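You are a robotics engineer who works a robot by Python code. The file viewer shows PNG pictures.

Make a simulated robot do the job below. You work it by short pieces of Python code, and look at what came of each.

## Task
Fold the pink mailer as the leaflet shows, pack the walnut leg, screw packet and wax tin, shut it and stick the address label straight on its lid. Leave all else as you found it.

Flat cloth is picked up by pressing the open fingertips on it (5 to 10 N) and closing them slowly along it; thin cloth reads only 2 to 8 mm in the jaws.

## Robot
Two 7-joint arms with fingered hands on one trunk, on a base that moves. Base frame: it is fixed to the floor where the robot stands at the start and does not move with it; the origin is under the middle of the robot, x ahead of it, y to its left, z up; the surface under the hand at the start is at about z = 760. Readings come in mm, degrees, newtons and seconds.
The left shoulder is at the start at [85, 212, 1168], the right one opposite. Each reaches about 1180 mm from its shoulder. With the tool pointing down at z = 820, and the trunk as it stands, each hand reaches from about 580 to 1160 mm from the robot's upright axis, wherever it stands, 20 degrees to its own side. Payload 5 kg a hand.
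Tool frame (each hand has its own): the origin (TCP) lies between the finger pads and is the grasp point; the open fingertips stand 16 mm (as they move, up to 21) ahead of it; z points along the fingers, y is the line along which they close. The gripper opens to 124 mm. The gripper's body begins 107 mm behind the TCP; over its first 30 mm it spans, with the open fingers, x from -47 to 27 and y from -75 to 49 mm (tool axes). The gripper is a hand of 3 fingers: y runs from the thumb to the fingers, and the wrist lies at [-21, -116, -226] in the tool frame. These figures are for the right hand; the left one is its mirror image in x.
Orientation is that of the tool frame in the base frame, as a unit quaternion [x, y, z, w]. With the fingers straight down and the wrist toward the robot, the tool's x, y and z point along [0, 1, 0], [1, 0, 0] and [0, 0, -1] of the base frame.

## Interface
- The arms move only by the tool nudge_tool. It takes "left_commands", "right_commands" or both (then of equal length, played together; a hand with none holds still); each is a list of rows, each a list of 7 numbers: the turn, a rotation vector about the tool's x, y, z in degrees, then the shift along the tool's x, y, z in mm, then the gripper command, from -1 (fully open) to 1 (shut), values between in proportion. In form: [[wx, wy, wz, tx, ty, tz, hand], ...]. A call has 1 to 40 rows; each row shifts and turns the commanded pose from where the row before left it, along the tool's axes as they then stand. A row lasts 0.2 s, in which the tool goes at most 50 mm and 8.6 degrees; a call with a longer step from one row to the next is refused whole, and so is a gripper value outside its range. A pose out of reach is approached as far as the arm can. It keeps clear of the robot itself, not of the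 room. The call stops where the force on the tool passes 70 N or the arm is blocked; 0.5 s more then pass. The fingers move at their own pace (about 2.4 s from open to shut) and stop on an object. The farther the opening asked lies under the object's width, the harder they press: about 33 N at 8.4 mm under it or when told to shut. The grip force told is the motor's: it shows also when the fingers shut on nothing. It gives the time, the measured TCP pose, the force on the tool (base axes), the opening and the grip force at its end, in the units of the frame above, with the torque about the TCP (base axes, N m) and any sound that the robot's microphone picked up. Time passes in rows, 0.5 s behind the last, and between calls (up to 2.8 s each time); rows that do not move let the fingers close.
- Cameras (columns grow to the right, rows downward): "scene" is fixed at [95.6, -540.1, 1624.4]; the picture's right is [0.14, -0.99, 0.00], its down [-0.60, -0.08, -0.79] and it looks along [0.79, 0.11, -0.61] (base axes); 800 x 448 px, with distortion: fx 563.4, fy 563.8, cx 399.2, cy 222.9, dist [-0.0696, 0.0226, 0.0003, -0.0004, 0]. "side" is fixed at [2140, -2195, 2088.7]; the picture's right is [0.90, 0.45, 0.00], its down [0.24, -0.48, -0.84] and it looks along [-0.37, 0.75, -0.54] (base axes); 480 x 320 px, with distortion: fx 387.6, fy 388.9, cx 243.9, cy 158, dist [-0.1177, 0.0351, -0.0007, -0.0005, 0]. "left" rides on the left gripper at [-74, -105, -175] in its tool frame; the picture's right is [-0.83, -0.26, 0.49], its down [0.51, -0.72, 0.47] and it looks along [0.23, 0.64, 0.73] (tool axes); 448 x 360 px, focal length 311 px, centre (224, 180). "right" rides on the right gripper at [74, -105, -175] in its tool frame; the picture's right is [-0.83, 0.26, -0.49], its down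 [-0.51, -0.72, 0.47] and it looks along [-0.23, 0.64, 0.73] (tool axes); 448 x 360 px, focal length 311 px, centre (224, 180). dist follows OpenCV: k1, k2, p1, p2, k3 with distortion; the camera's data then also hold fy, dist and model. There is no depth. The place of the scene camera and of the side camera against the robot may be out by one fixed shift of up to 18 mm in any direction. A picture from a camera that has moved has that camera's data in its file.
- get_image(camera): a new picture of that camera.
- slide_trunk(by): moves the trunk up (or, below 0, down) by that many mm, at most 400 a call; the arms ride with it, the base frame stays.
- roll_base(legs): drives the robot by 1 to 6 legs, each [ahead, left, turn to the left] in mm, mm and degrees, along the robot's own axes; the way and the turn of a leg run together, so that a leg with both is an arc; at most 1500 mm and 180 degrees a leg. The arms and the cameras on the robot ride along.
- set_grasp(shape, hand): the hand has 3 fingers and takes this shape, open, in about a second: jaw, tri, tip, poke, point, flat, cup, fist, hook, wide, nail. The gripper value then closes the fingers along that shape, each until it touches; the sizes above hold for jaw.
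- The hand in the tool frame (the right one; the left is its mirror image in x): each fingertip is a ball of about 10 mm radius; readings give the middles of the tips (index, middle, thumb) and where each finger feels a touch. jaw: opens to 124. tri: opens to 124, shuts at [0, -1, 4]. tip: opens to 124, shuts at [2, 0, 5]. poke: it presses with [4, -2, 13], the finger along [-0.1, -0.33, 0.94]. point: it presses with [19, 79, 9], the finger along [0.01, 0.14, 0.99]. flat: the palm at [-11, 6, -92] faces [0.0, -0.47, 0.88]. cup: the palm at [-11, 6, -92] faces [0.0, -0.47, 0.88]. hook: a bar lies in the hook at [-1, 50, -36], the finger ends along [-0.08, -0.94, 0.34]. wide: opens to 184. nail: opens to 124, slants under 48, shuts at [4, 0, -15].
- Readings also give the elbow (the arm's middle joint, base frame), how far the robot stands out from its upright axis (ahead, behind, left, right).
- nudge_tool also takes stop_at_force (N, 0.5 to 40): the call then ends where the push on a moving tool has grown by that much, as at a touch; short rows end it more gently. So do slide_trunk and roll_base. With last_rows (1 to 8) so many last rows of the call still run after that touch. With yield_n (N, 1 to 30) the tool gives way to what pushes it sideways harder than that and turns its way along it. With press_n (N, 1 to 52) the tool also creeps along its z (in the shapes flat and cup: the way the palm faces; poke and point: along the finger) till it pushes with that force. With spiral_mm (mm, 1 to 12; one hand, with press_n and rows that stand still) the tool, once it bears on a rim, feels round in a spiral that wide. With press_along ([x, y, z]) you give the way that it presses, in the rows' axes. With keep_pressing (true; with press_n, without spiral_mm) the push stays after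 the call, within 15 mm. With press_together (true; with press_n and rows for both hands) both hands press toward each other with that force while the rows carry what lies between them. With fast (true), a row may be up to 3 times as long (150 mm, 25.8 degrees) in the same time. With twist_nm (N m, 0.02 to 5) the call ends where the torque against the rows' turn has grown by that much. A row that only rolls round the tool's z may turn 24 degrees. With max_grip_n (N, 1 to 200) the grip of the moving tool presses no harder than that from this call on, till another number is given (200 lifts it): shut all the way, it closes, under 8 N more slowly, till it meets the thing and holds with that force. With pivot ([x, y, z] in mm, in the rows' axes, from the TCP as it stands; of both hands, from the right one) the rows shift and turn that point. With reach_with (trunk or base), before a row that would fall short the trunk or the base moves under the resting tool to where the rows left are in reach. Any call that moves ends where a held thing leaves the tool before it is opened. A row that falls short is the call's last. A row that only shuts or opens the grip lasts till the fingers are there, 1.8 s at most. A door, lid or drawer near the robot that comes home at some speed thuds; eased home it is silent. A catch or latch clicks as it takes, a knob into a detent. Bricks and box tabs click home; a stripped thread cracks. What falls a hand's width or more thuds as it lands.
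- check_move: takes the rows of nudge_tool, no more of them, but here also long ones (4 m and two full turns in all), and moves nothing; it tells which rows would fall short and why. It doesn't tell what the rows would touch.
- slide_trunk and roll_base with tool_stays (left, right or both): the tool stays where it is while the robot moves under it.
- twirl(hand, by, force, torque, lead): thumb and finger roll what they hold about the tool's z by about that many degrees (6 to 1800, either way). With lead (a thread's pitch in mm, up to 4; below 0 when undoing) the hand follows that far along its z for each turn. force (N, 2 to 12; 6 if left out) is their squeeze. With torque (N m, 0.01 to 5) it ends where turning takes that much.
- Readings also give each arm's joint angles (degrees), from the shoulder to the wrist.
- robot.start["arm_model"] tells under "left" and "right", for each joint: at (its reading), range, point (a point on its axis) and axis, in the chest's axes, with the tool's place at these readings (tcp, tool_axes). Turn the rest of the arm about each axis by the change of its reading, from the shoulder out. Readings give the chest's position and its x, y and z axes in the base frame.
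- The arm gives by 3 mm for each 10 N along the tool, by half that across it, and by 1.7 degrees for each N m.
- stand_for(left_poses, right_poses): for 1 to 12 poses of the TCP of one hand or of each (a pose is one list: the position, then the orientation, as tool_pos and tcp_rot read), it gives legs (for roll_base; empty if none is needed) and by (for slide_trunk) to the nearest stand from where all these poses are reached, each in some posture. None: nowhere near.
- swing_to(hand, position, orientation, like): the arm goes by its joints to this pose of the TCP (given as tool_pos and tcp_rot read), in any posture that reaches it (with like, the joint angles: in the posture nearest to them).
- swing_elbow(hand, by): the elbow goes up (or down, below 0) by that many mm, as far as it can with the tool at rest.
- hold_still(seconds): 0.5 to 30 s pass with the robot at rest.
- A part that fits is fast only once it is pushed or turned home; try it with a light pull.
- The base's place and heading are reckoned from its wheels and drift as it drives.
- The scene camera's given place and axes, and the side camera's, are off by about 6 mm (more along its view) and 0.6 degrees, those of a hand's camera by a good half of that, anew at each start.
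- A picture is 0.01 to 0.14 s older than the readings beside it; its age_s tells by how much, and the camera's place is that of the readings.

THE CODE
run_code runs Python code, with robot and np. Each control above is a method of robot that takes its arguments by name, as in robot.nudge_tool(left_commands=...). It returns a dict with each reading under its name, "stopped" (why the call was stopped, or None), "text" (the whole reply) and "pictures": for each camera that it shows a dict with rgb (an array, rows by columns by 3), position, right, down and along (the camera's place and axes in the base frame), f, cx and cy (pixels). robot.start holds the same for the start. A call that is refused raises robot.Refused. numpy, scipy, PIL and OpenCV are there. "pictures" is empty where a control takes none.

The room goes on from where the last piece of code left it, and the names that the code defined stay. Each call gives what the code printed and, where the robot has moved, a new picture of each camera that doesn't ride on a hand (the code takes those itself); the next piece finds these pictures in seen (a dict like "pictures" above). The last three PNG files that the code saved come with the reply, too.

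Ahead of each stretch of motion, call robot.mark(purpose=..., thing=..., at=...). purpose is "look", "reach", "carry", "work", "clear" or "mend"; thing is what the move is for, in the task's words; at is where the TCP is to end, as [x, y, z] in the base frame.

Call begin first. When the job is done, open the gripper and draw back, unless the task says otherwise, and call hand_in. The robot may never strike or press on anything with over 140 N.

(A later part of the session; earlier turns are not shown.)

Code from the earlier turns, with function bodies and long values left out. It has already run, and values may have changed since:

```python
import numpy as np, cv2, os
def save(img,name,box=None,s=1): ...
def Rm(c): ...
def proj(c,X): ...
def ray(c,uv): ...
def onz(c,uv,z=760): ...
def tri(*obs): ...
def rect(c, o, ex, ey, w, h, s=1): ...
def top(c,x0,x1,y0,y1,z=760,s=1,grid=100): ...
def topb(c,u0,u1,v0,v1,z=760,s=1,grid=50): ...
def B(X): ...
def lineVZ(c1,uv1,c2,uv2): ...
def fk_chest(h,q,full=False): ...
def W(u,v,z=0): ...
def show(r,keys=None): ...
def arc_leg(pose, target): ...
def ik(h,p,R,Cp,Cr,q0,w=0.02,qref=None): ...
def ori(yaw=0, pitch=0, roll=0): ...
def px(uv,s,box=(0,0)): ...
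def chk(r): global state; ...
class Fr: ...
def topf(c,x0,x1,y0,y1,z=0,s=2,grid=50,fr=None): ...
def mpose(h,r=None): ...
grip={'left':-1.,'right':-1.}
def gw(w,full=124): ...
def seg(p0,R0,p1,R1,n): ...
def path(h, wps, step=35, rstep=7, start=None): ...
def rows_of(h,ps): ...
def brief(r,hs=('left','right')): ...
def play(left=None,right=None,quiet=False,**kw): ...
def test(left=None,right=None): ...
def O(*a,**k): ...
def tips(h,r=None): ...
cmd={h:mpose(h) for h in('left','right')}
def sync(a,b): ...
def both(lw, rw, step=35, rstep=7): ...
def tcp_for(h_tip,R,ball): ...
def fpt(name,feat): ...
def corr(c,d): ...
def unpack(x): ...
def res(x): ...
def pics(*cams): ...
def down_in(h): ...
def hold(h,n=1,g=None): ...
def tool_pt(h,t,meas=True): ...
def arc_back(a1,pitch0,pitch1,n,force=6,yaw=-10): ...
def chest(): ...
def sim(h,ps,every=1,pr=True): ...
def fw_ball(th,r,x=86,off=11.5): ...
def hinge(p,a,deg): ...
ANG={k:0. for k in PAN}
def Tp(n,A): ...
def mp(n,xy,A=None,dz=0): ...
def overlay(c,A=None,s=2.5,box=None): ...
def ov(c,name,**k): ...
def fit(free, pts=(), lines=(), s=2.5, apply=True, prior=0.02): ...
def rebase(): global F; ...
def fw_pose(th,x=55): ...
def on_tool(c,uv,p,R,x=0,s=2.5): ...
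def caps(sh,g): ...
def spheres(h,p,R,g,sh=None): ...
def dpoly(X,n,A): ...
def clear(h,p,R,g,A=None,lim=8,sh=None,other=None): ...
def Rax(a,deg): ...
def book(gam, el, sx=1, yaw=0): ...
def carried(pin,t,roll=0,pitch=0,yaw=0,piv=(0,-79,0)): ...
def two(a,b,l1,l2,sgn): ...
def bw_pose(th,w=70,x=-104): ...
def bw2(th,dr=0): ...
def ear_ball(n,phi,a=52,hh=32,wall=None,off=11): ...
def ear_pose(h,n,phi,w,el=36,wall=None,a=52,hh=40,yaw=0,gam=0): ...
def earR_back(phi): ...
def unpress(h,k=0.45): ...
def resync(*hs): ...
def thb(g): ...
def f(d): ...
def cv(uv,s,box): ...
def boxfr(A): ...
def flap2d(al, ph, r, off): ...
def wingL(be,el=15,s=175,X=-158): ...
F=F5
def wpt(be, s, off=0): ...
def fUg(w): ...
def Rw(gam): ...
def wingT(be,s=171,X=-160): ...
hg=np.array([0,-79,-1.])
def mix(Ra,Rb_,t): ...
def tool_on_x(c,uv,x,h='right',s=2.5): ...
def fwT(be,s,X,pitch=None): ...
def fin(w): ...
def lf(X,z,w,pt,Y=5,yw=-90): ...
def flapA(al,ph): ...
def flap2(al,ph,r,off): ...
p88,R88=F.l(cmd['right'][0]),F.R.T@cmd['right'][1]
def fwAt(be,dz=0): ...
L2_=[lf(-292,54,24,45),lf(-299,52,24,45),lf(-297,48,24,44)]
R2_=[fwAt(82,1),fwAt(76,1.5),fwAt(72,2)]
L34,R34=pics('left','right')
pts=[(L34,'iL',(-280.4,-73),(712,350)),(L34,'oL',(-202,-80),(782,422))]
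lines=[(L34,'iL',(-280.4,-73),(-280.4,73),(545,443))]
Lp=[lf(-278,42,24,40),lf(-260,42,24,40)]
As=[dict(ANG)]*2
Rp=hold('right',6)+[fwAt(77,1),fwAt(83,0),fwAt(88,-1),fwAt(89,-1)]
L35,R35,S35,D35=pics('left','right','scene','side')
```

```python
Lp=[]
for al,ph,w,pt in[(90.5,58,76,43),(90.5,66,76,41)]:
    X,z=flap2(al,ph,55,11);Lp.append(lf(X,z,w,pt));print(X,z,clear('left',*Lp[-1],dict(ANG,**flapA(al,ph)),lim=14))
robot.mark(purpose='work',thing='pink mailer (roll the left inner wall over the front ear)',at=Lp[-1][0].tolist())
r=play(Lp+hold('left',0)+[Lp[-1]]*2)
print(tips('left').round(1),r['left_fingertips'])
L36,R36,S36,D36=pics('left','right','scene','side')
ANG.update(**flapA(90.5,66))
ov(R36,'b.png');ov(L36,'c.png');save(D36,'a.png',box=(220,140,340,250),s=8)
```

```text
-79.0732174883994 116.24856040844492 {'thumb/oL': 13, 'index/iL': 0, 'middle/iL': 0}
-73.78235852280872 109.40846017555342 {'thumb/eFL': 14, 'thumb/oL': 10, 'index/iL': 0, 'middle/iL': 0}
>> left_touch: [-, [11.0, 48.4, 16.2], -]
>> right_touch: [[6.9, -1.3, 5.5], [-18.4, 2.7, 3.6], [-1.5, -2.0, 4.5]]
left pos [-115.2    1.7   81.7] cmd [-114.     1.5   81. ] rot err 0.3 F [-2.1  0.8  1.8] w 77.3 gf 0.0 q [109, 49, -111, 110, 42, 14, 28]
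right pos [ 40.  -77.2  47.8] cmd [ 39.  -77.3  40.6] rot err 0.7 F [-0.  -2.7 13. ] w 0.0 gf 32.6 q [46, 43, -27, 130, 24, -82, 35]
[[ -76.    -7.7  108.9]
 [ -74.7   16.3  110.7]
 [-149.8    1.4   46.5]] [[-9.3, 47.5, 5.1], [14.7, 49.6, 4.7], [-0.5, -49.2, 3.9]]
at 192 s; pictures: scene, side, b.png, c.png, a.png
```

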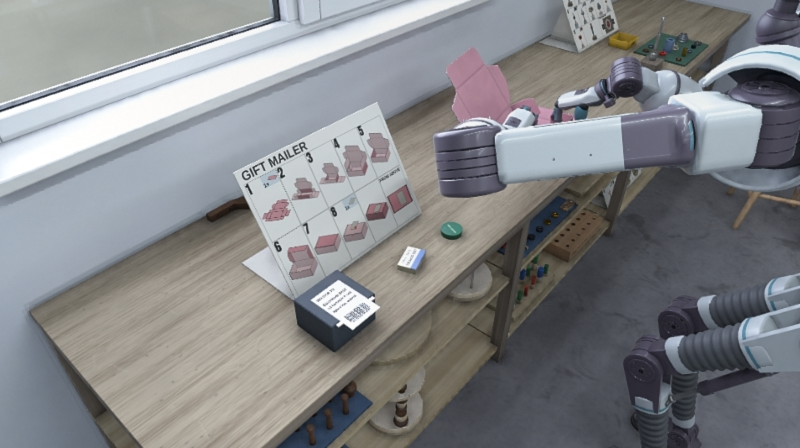

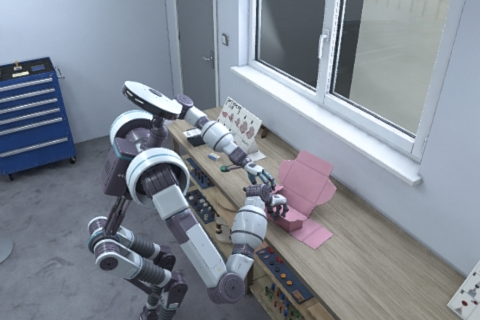

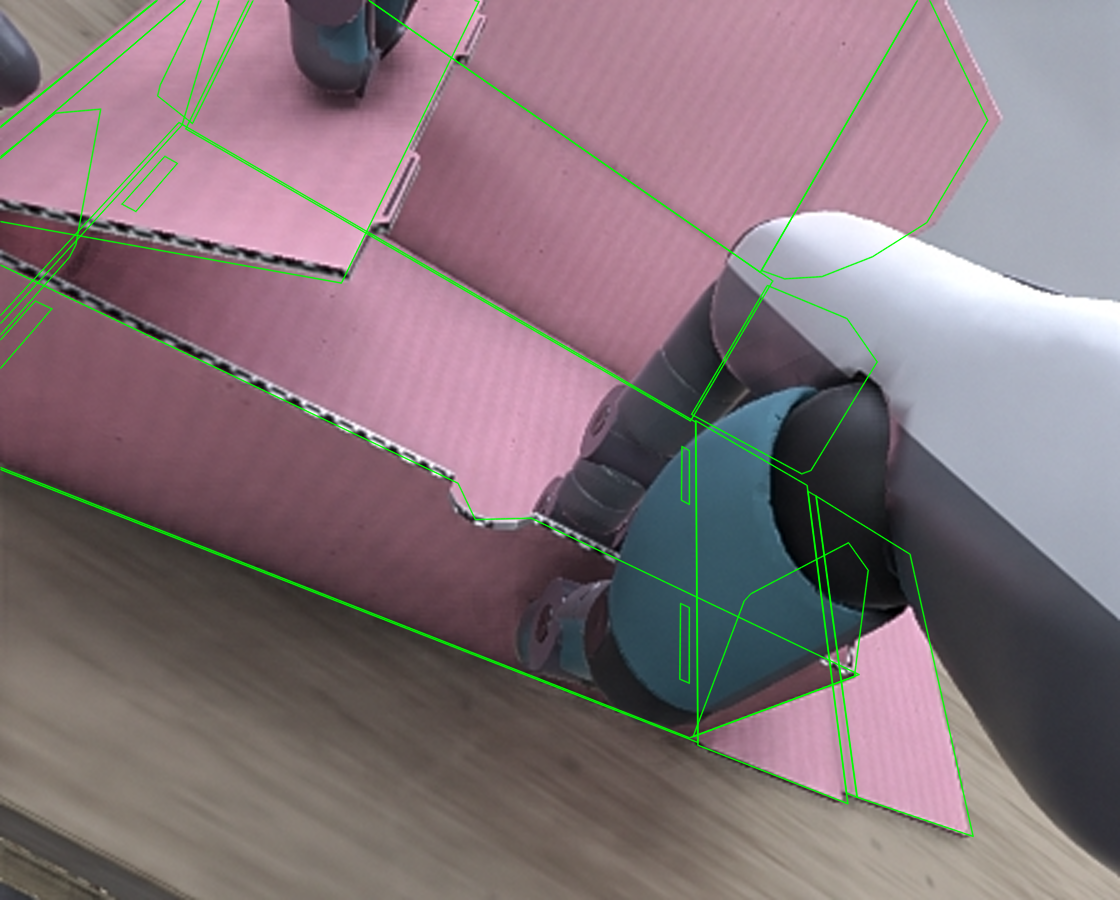

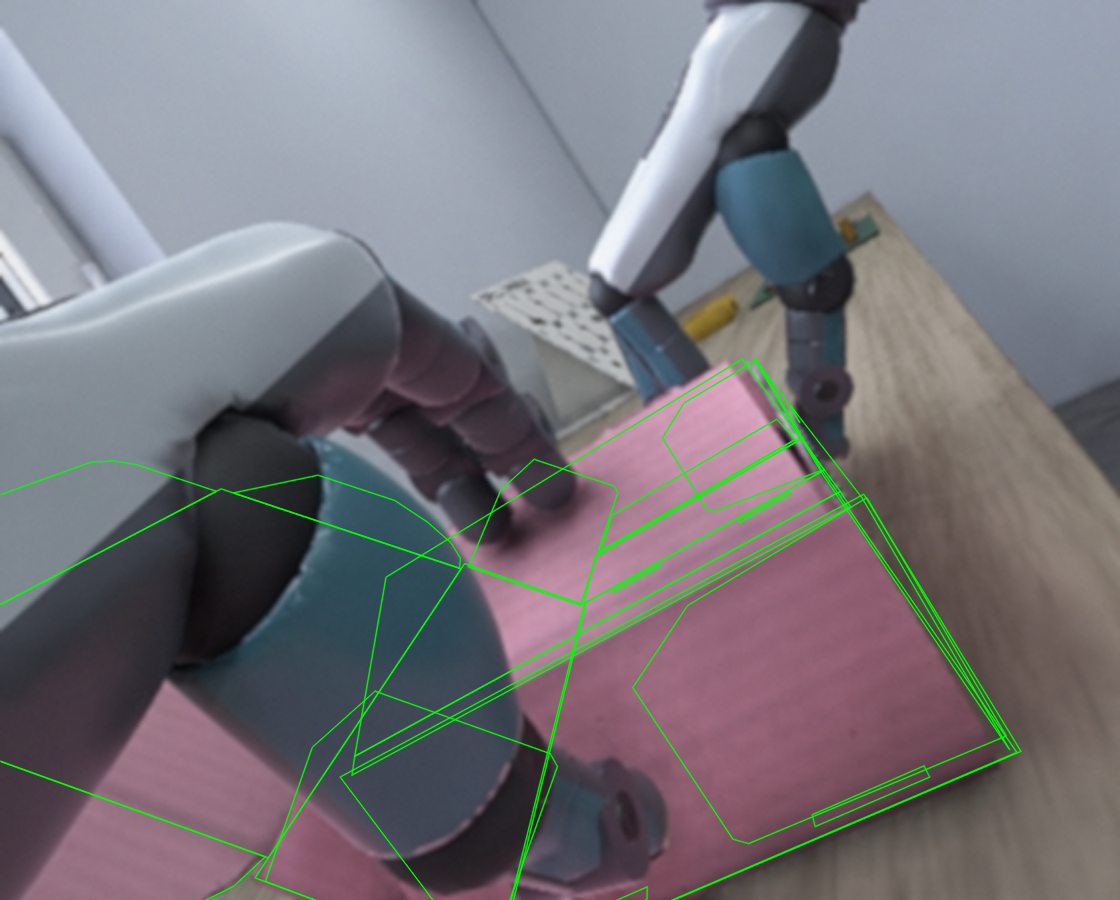

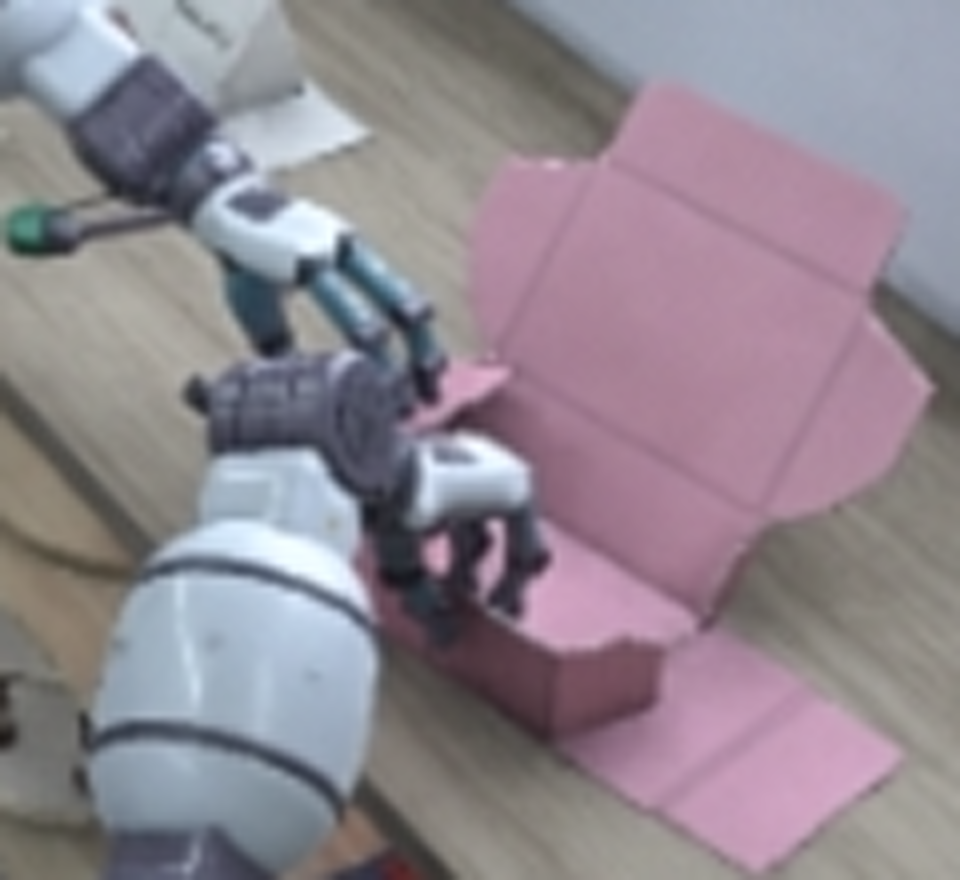

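```python
ANG.update(bw=52.5,eBL=112)
def finR(w): return np.array([-3.5,w/2+11,5.])
def hookT(be,w=56,pt=15,off=13,X=35,sE=298):
    Y,z=wpt(be,sE,0);R=O(0,pt)
    # edge touches the pads 14 mm behind the tip balls
    tp=np.array([-3.5,w/2+11-off,-9.]);return (tcp_for(tp,R,(X,Y,z)),R,gw(w))
unp=mpose('right')[0]+np.array([0,0,1.]);Rc=cmd['right'][1];pu=F.l(unp)
Pr=[(unp,Rc,1),(F.w(pu+[0,-1,1]),Rc,gw(14)),(F.w(pu+[0,-3,4]),Rc,gw(30))]
h0=hookT(52.5,off=22)
Pr+=path('right',[(F.w(pu+[0,-4,62]),Rc,gw(40)),(F.w([38,60,215]),O(-3,18),gw(56)),(h0[0]+np.array([0,0,42.]),h0[1],gw(56)),h0],step=42,rstep=8,start=Pr[-1])
Pp=[hookT(b,pt=p_) for b,p_ in[(54,15),(59,15),(65,15),(71,16),(77,17),(83,18),(88,19),(92,20)]]
for i,a in enumerate(Pr): print(i,F.l(a[0]).round(),clear('right',*a,ANG,lim=14,other=('left',)+cmd['left']+(grip['left'],)))
for a,b in zip(Pp,(54,59,65,71,77,83,88,92)): print(b,F.l(a[0]).round(),clear('right',*a,dict(ANG,bw=b),lim=10,other=('left',)+cmd['left']+(grip['left'],)))
test(None,Pr+Pp);o=sim('right',Pr+Pp,4)
```

```text
0 [ 40. -77.  49.] {'index/fw': 2, 'middle/fw': -2, 'thumb/fw': -5}
1 [ 40. -78.  50.] {'index/fw': 7, 'middle/fw': 4, 'thumb/fw': 3}
2 [ 40. -80.  53.] {'index/fw': 13, 'middle/fw': 10, 'thumb/fw': 13}
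3 [ 40. -81.  82.] {}
4 [ 40. -81. 111.] {}
5 [ 40. -53. 132.] {}
6 [ 39. -25. 152.] {}
7 [ 39.   4. 173.] {}
8 [ 38.  32. 194.] {}
9 [ 38.  60. 215.] {}
10 [ 37.  97. 225.] {}
11 [ 35. 135. 235.] {}
12 [ 34. 172. 245.] {}
13 [ 33. 209. 254.] {}
14 [ 31. 246. 264.] {}
15 [ 31. 246. 222.] {'index/tuck': 7, 'middle/tuck': 7, 'thumb/tuck': 13}
54 [ 32. 231. 225.] {'index/tuck': -2, 'middle/tuck': -2}
59 [ 31. 210. 239.] {'index/tuck': -2, 'middle/tuck': -2}
65 [ 32. 182. 254.] {'index/tuck': -2, 'middle/tuck': -2}
71 [ 31. 154. 265.] {'index/tuck': -2, 'middle/tuck': -2}
77 [ 31. 124. 273.] {'index/tuck': -2, 'middle/tuck': -2}
83 [ 31.  93. 278.] {'index/tuck': -2, 'middle/tuck': -2}
88 [ 32.  68. 280.] {'index/tuck': -2, 'middle/tuck': -2}
92 [ 32.  47. 279.] {'index/tuck': -2, 'middle/tuck': -2}
check(24 rows): every row is in reach
right fingertips at the last pose, as now bent (base frame): [[1668.0, -705.0, 1038.0], [1693.0, -711.0, 1040.0], [1673.0, -724.0, 1035.0]]
0 [46, 43, -27, 130, 25, -82, 35] 0.0 elbow [230.0, -574.0, 104.0] wrist [36.0, -210.0, 266.0]
4 [51, 43, -25, 133, 30, -89, 36] 0.0 elbow [241.0, -547.0, 120.0] wrist [36.0, -214.0, 328.0]
8 [63, 37, -26, 124, 30, -83, 30] 0.0 elbow [226.0, -459.0, 132.0] wrist [47.0, -140.0, 381.0]
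12 [77, 27, -30, 104, 32, -79, 22] 0.0 elbow [187.0, -339.0, 174.0] wrist [52.0, -3.0, 429.0]
16 [81, 23, -33, 93, 32, -74, 18] 0.0 elbow [163.0, -304.0, 186.0] wrist [53.0, 61.0, 413.0]
20 [76, 30, -28, 112, 35, -83, 23] 0.0 elbow [205.0, -360.0, 175.0] wrist [53.0, -53.0, 455.0]
23 [69, 36, -23, 124, 36, -84, 27] 0.0 elbow [230.0, -419.0, 158.0] wrist [53.0, -139.0, 452.0]
at 192 s; pictures: scene, side
```

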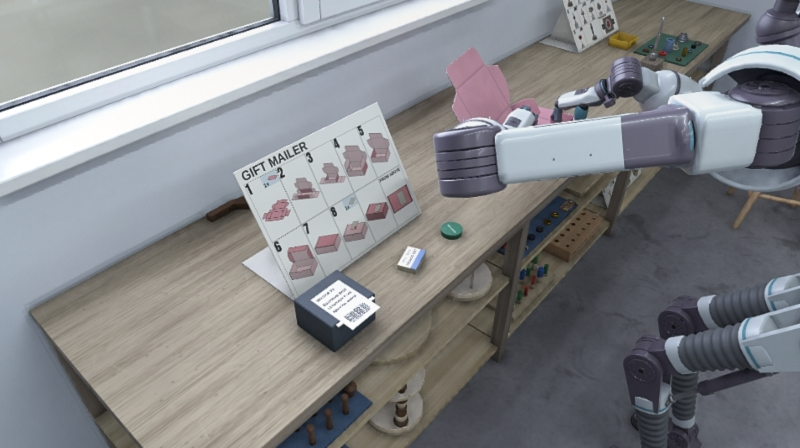

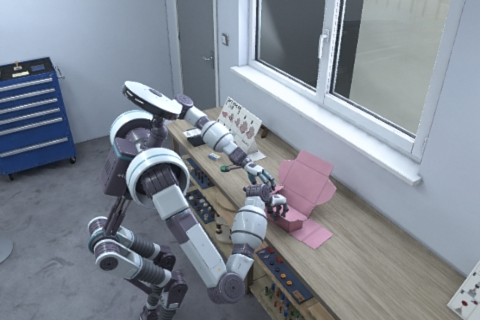

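```python
for i in range(3): Pr[i]=(Pr[i][0]-np.array([0,0,1.5]),)+Pr[i][1:]
Lh=[(cmd['left'][0]+F.R@np.array([-2.0,0,-1.2]),cmd['left'][1],grip['left'])]
robot.mark(purpose='reach',thing='pink mailer (lid, to pull the back wall upright)',at=Pr[-1][0].tolist())
r=play(Lh,Pr[:15])
L37,R37,S37,D37=pics('left','right','scene','side')
ANG.update(fw=85)
ov(R37,'b.png');ov(L37,'c.png');save(D37,'a.png',box=(220,140,340,250),s=8)
```

```text
>> left_touch: [-, [13.6, 46.5, 16.4], -]
left pos [-115.9    3.7   79.9] cmd [-116.     1.5   79.8] rot err 0.3 F [0.  0.9 2.9] w 76.2 gf 0.0 q [109, 50, -111, 110, 42, 14, 28]
right pos [ 30.4 245.7 265.5] cmd [ 31.5 246.3 264.3] rot err 0.2 F [-0.4  0.4 -0.9] w 55.3 gf 0.1 q [86, 22, -33, 91, 33, -77, 18]
at 196 s; pictures: scene, side, b.png, c.png, a.png
```

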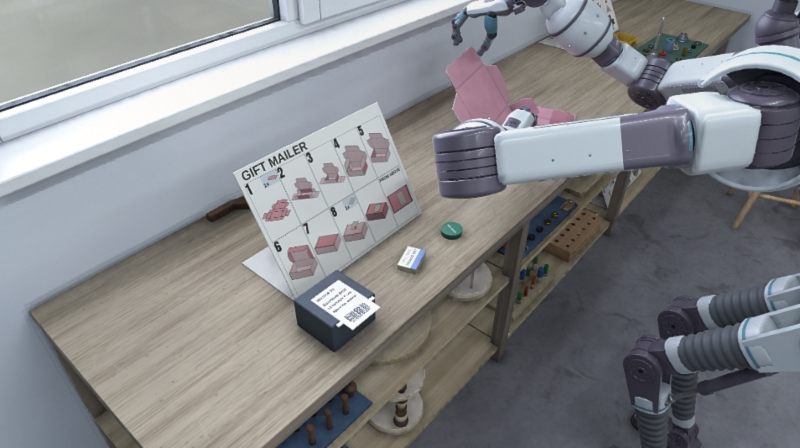

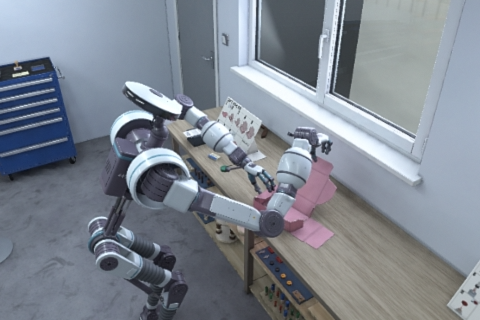

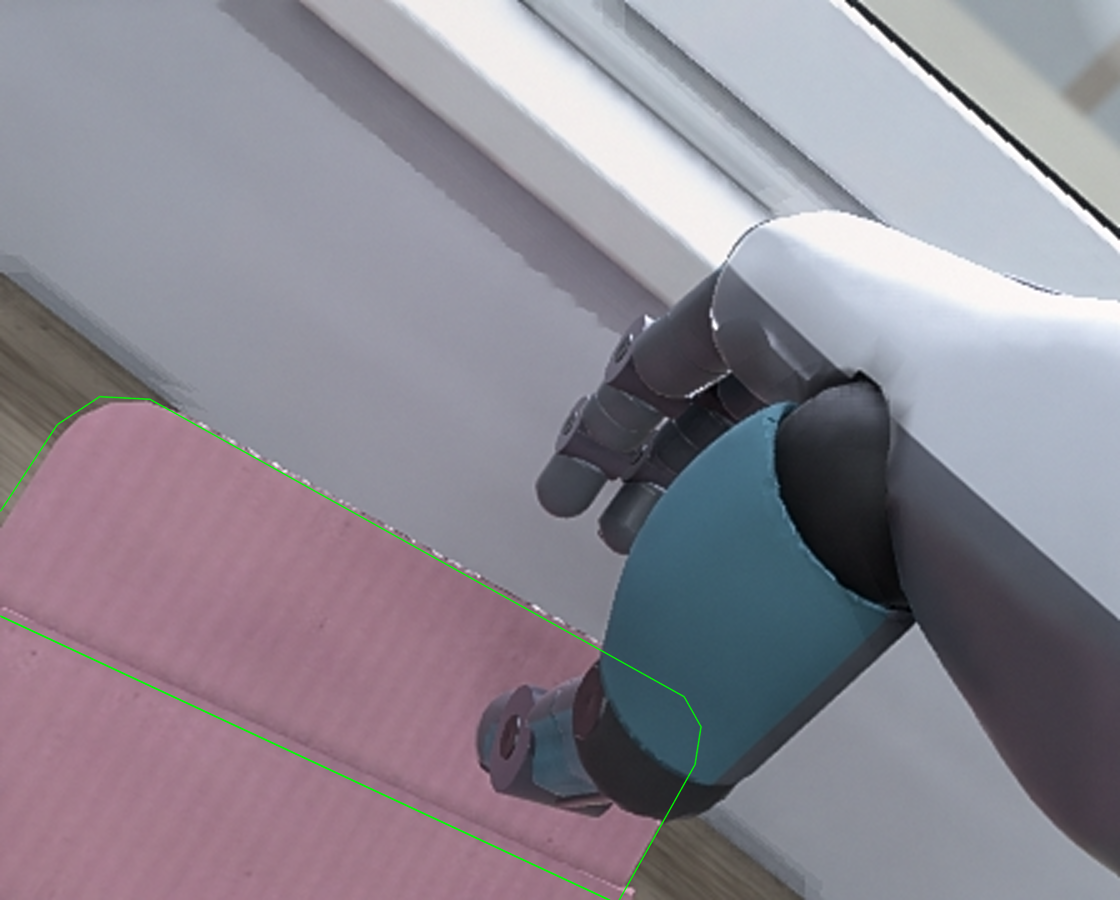

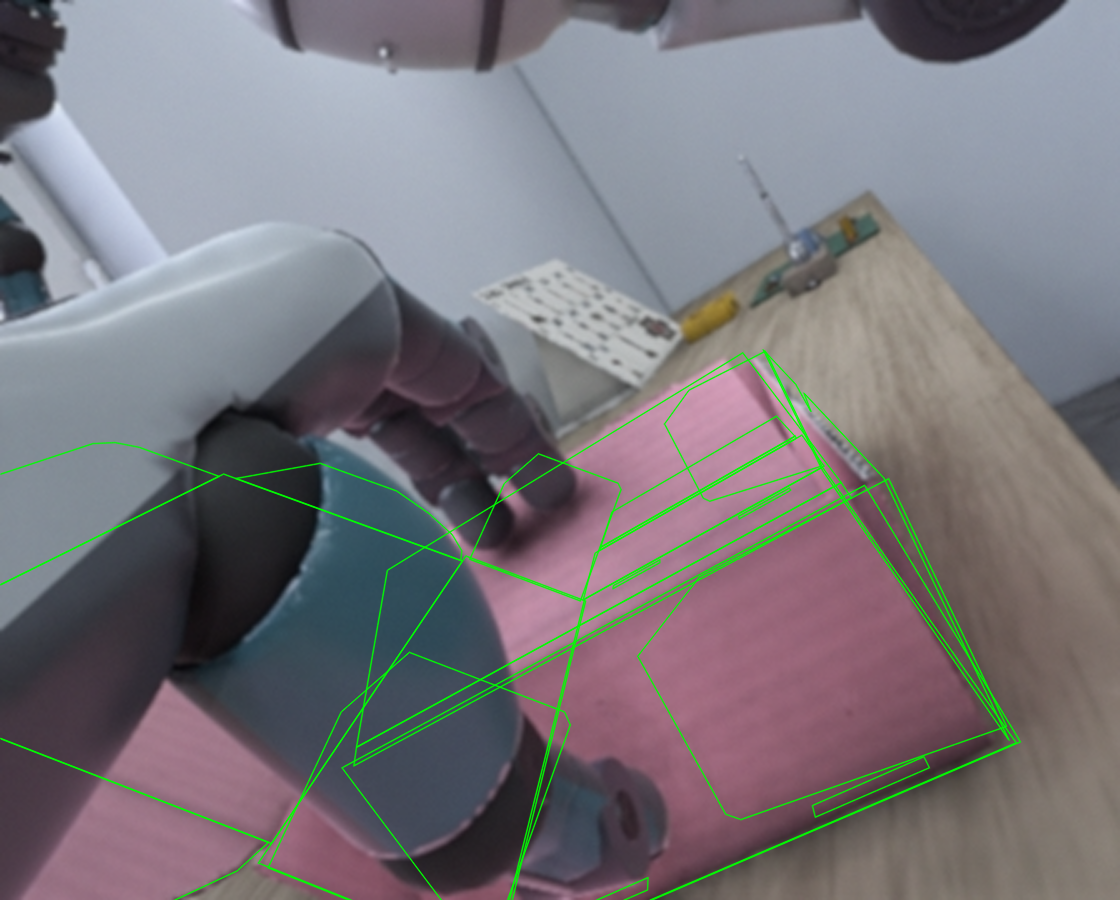

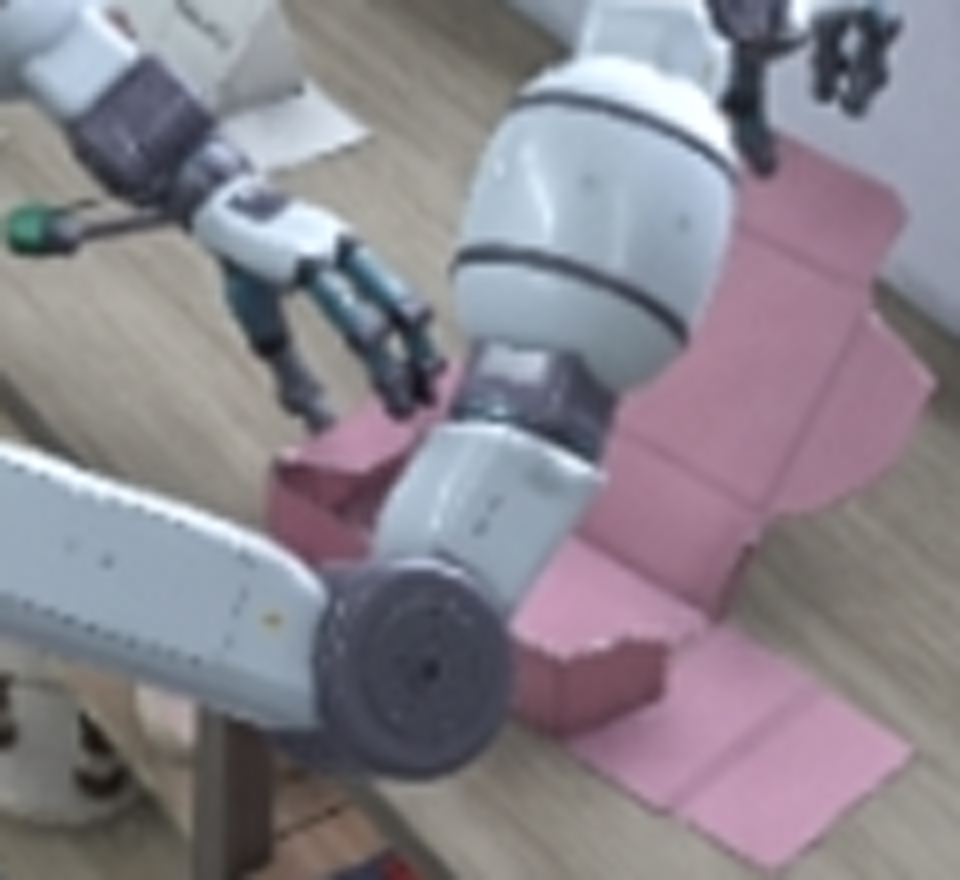

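```python
robot.mark(purpose='work',thing='pink mailer (pull the back wall upright)',at=Pp[-1][0].tolist())
a0=Pr[14];a1=Pr[15]
r=play(None,[((a0[0]+a1[0])/2+F.R@np.array([0,3,0]),a1[1],a1[2]),(a1[0]+F.R@np.array([0,2,0]),a1[1],a1[2])]+Pp)
L38,R38,S38,D38=pics('left','right','scene','side')
ANG.update(fw=84,bw=88,lid=-3,eBL=90)
ov(R38,'b.png');ov(L38,'c.png');save(D38,'a.png',box=(220,140,340,250),s=8)
```

```text
>> left_touch: [-, [12.9, 46.9, 15.9], -]
left pos [-115.7    3.3   79.7] cmd [-116.     1.5   79.8] rot err 0.2 F [ 0.2 -0.2  1.9] w 76.6 gf 0.1 q [109, 50, -111, 110, 42, 14, 28]
right pos [ 32.   46.4 278.6] cmd [ 31.5  47.2 279.5] rot err 0.4 F [-0.5  0.   0.9] w 55.4 gf 0.1 q [70, 36, -24, 125, 36, -84, 27]
at 199 s; pictures: scene, side, b.png, c.png, a.png
```

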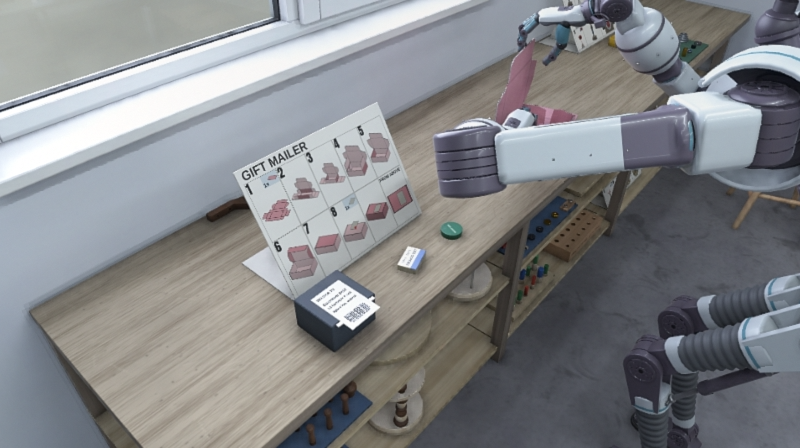

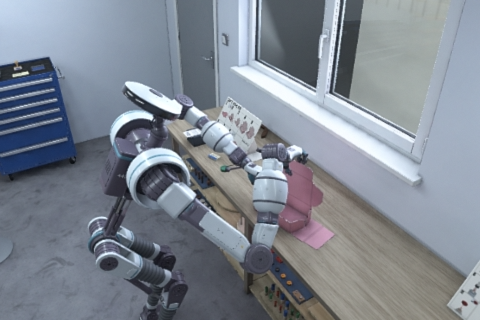

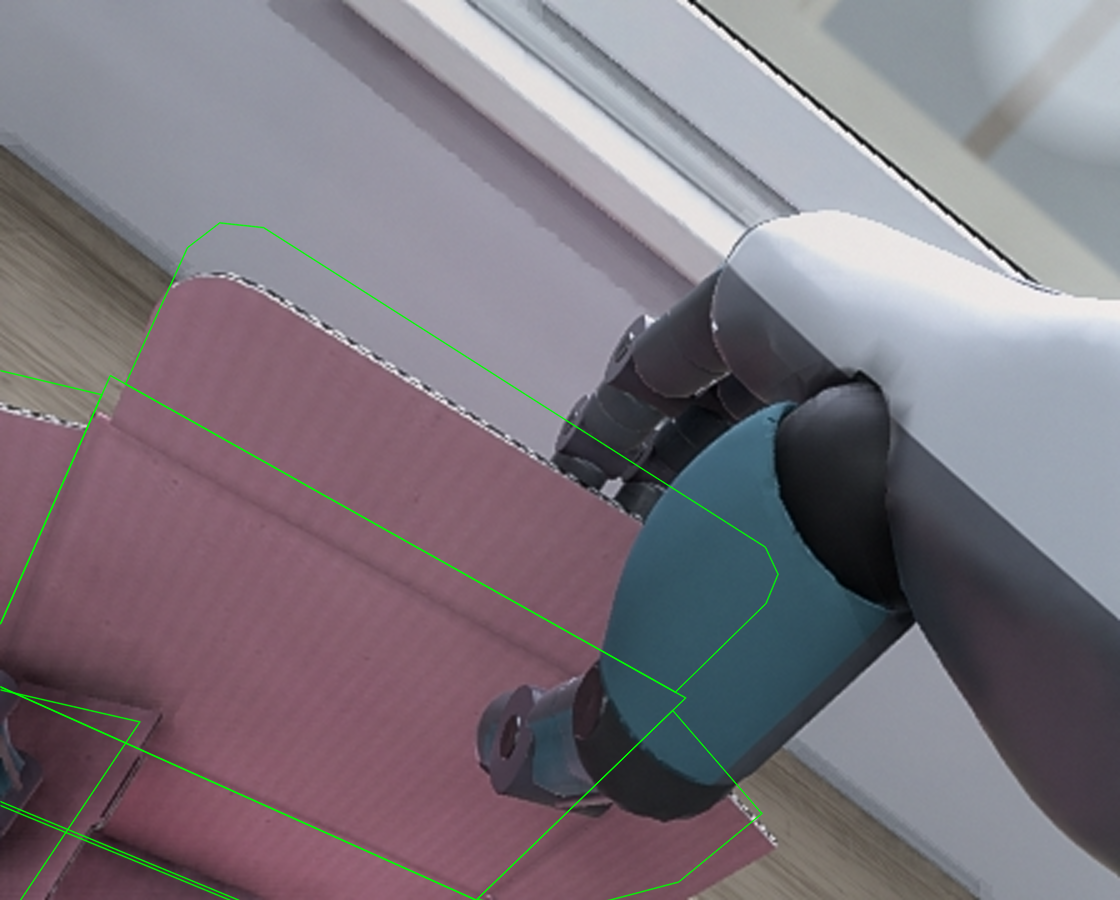

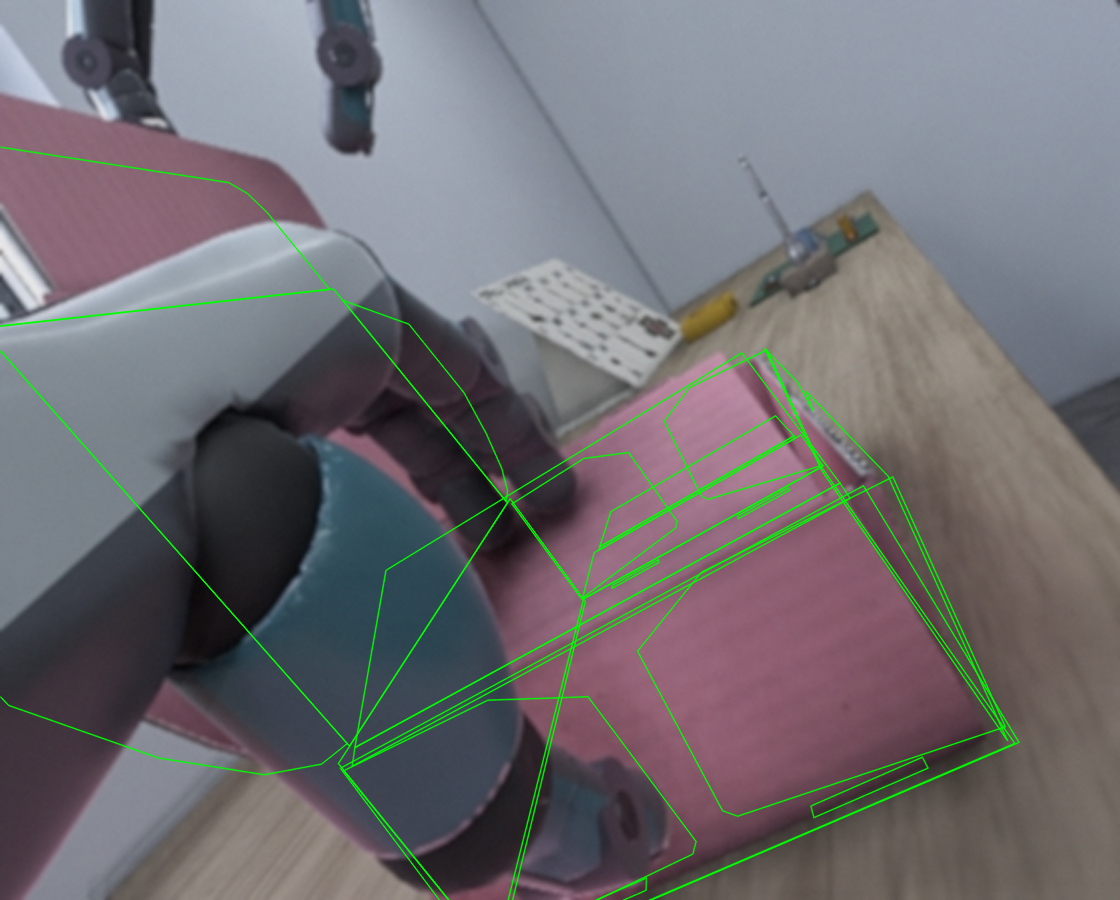

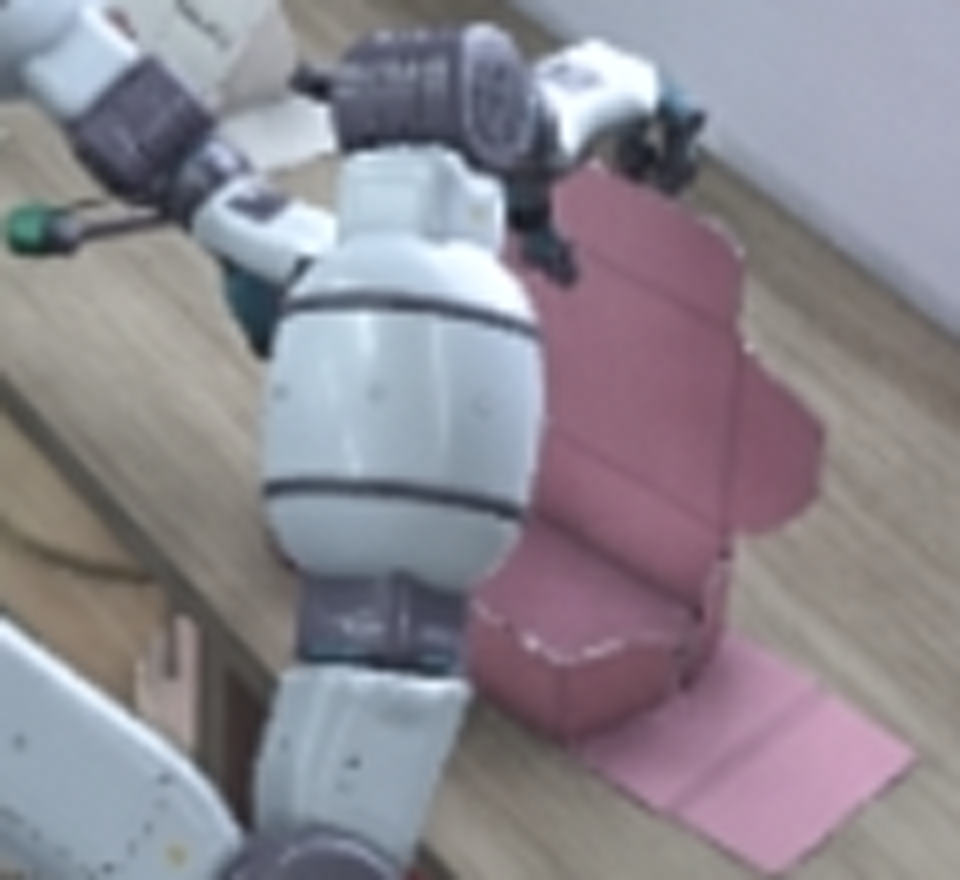

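```python
ANG.update(bw=90,lid=1.5)
def rollpose(al,ph,r,th,Y=0,yw=-90):
    f_=flap2(al,ph,r,11);d=f_-np.array(th);w=max(np.linalg.norm(d)-22,0);pt=np.degrees(np.arctan2(d[1],d[0]))
    return lf(f_[0],f_[1],w,pt,Y,yw),w,pt
seq=[(78,55,(-146,46)),(90,55,(-142,42)),(102,55,(-140,38)),(114,55,(-139,34)),(126,55,(-138.5,30)),(138,55,(-138,27)),(150,55,(-138,24)),(161,54,(-138,22)),(171,54,(-138,21)),(180,54,(-138,21))]
Lp=[]
for ph,rr_,th in seq:
    a,w,pt=rollpose(90,ph,rr_,th,Y=3);Lp.append(a)
    print(ph,round(w),round(pt),F.l(a[0]).round(),clear('left',*a,dict(ANG,**flapA(90,ph)),lim=12,other=('right',)+cmd['right']+(grip['right'],)))
test(Lp);o=sim('left',Lp,3)
```

```text
78 71 34 [-110.   -1.   76.] {'thumb/eBL': 11, 'thumb/oL': 8, 'index/iL': 0, 'middle/iL': 0}
90 67 30 [-106.   -0.   68.] {'thumb/eFL': 9, 'thumb/eBL': 7, 'thumb/oL': 4, 'index/iL': 0, 'middle/iL': 0}
102 62 26 [-104.   -0.   61.] {'thumb/eFL': 6, 'thumb/eBL': 5, 'thumb/oL': 2, 'index/iL': -1, 'middle/iL': -1}
114 57 21 [-104.   -1.   53.] {'thumb/eFL': 5, 'thumb/eBL': 4, 'thumb/oL': 0, 'index/iL': -1, 'middle/iL': -1}
126 51 17 [-105.   -0.   46.] {'thumb/eFL': 5, 'thumb/eBL': 4, 'thumb/oL': 0, 'index/iL': -1, 'middle/iL': -1}
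138 43 13 [-108.   -1.   39.] {'thumb/eFL': 4, 'thumb/eBL': 3, 'thumb/oL': -1, 'index/iL': -1, 'middle/iL': -1}
150 34 9 [-111.   -0.   33.] {'thumb/eFL': 4, 'thumb/eBL': 3, 'thumb/oL': -1, 'index/iL': -1, 'middle/iL': -1}
161 24 7 [-116.   -0.   30.] {'thumb/eFL': 4, 'thumb/eBL': 3, 'thumb/oL': -1, 'index/iL': -1, 'middle/iL': -1}
171 15 4 [-120.   -0.   27.] {'index/eFL': 9, 'thumb/eFL': 3, 'middle/eBL': 9, 'thumb/eBL': 3, 'index/oL': 12, 'middle/oL': 12, 'thumb/oL': -1, 'index/iL': -1, 'middle/iL': -1, 'thumb/iL': 11}
180 7 0 [-123.   -0.   26.] {'index/base': 11, 'middle/base': 11, 'index/eFL': 2, 'thumb/eFL': 3, 'index/eBL': 8, 'middle/eBL': 2, 'thumb/eBL': 3, 'index/oL': 5, 'middle/oL': 5, 'thumb/oL': -1, 'thumb/sL': 11, 'index/iL': -1, 'middle/iL': -1, 'thumb/iL': 5}
check(10 rows): every row is in reach
left fingertips at the last pose, as now bent (base frame): [[1554.0, -731.0, 782.0], [1562.0, -708.0, 782.0], [1465.0, -690.0, 783.0]]
0 [116, 47, -116, 111, 43, 8, 31] 0.0 elbow [-721.0, -47.0, 400.0] wrist [-332.0, 21.0, 198.0]
3 [127, 39, -127, 110, 46, 2, 36] 0.0 elbow [-661.0, -22.0, 465.0] wrist [-294.0, 21.0, 221.0]
6 [137, 28, -140, 109, 51, 0, 42] 0.0 elbow [-582.0, -14.0, 541.0] wrist [-261.0, 21.0, 238.0]
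9 [136, 28, -136, 108, 92, -13, 2] 0.0 elbow [-577.0, -12.0, 536.0] wrist [-239.0, 21.0, 251.0]
at 199 s; pictures: scene, side
```

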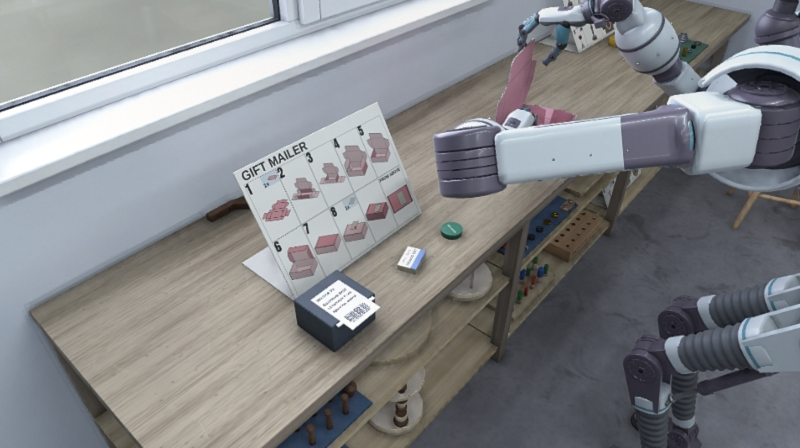

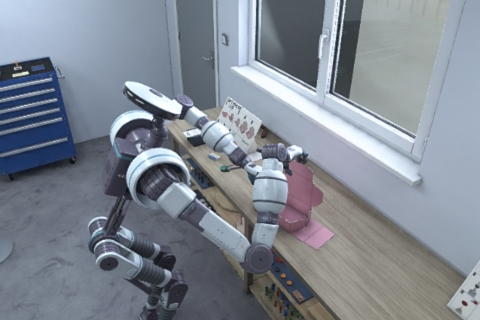

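```python
robot.mark(purpose='work',thing='pink mailer (roll the left inner wall over the ears)',at=Lp[-1][0].tolist())
r=play(Lp[:5],max_grip_n=25)
print(tips('left').round(1),r['left_fingertips'])
L39,R39,S39,D39=pics('left','right','scene','side')
ANG.update(**flapA(90,126))
ov(R39,'b.png');ov(L39,'c.png');save(D39,'a.png',box=(220,140,340,250),s=8)
```

```text
>> left_touch: [[-8.8, 29.7, 10.2], [14.9, 28.7, 9.0], -]
left pos [-104.2    1.6   44.6] cmd [-105.3   -0.5   45.6] rot err 0.2 F [ 2.1 -0.3  3.5] w 50.8 gf 0.2 q [130, 36, -131, 110, 46, 0, 40]
right pos [ 31.6  46.7 278.8] cmd [ 31.5  47.2 279.5] rot err 0.4 F [ 0.5  0.9 -0.7] w 55.4 gf 0.1 q [70, 36, -24, 125, 36, -84, 27]
[[ -66.1   -7.6   50. ]
 [ -68.3   16.4   50.7]
 [-138.9    1.9   29.7]] [[-9.2, 37.9, 6.2], [14.8, 36.1, 4.9], [0.3, -37.6, 3.8]]
at 200 s; pictures: scene, side, b.png, c.png, a.png
```

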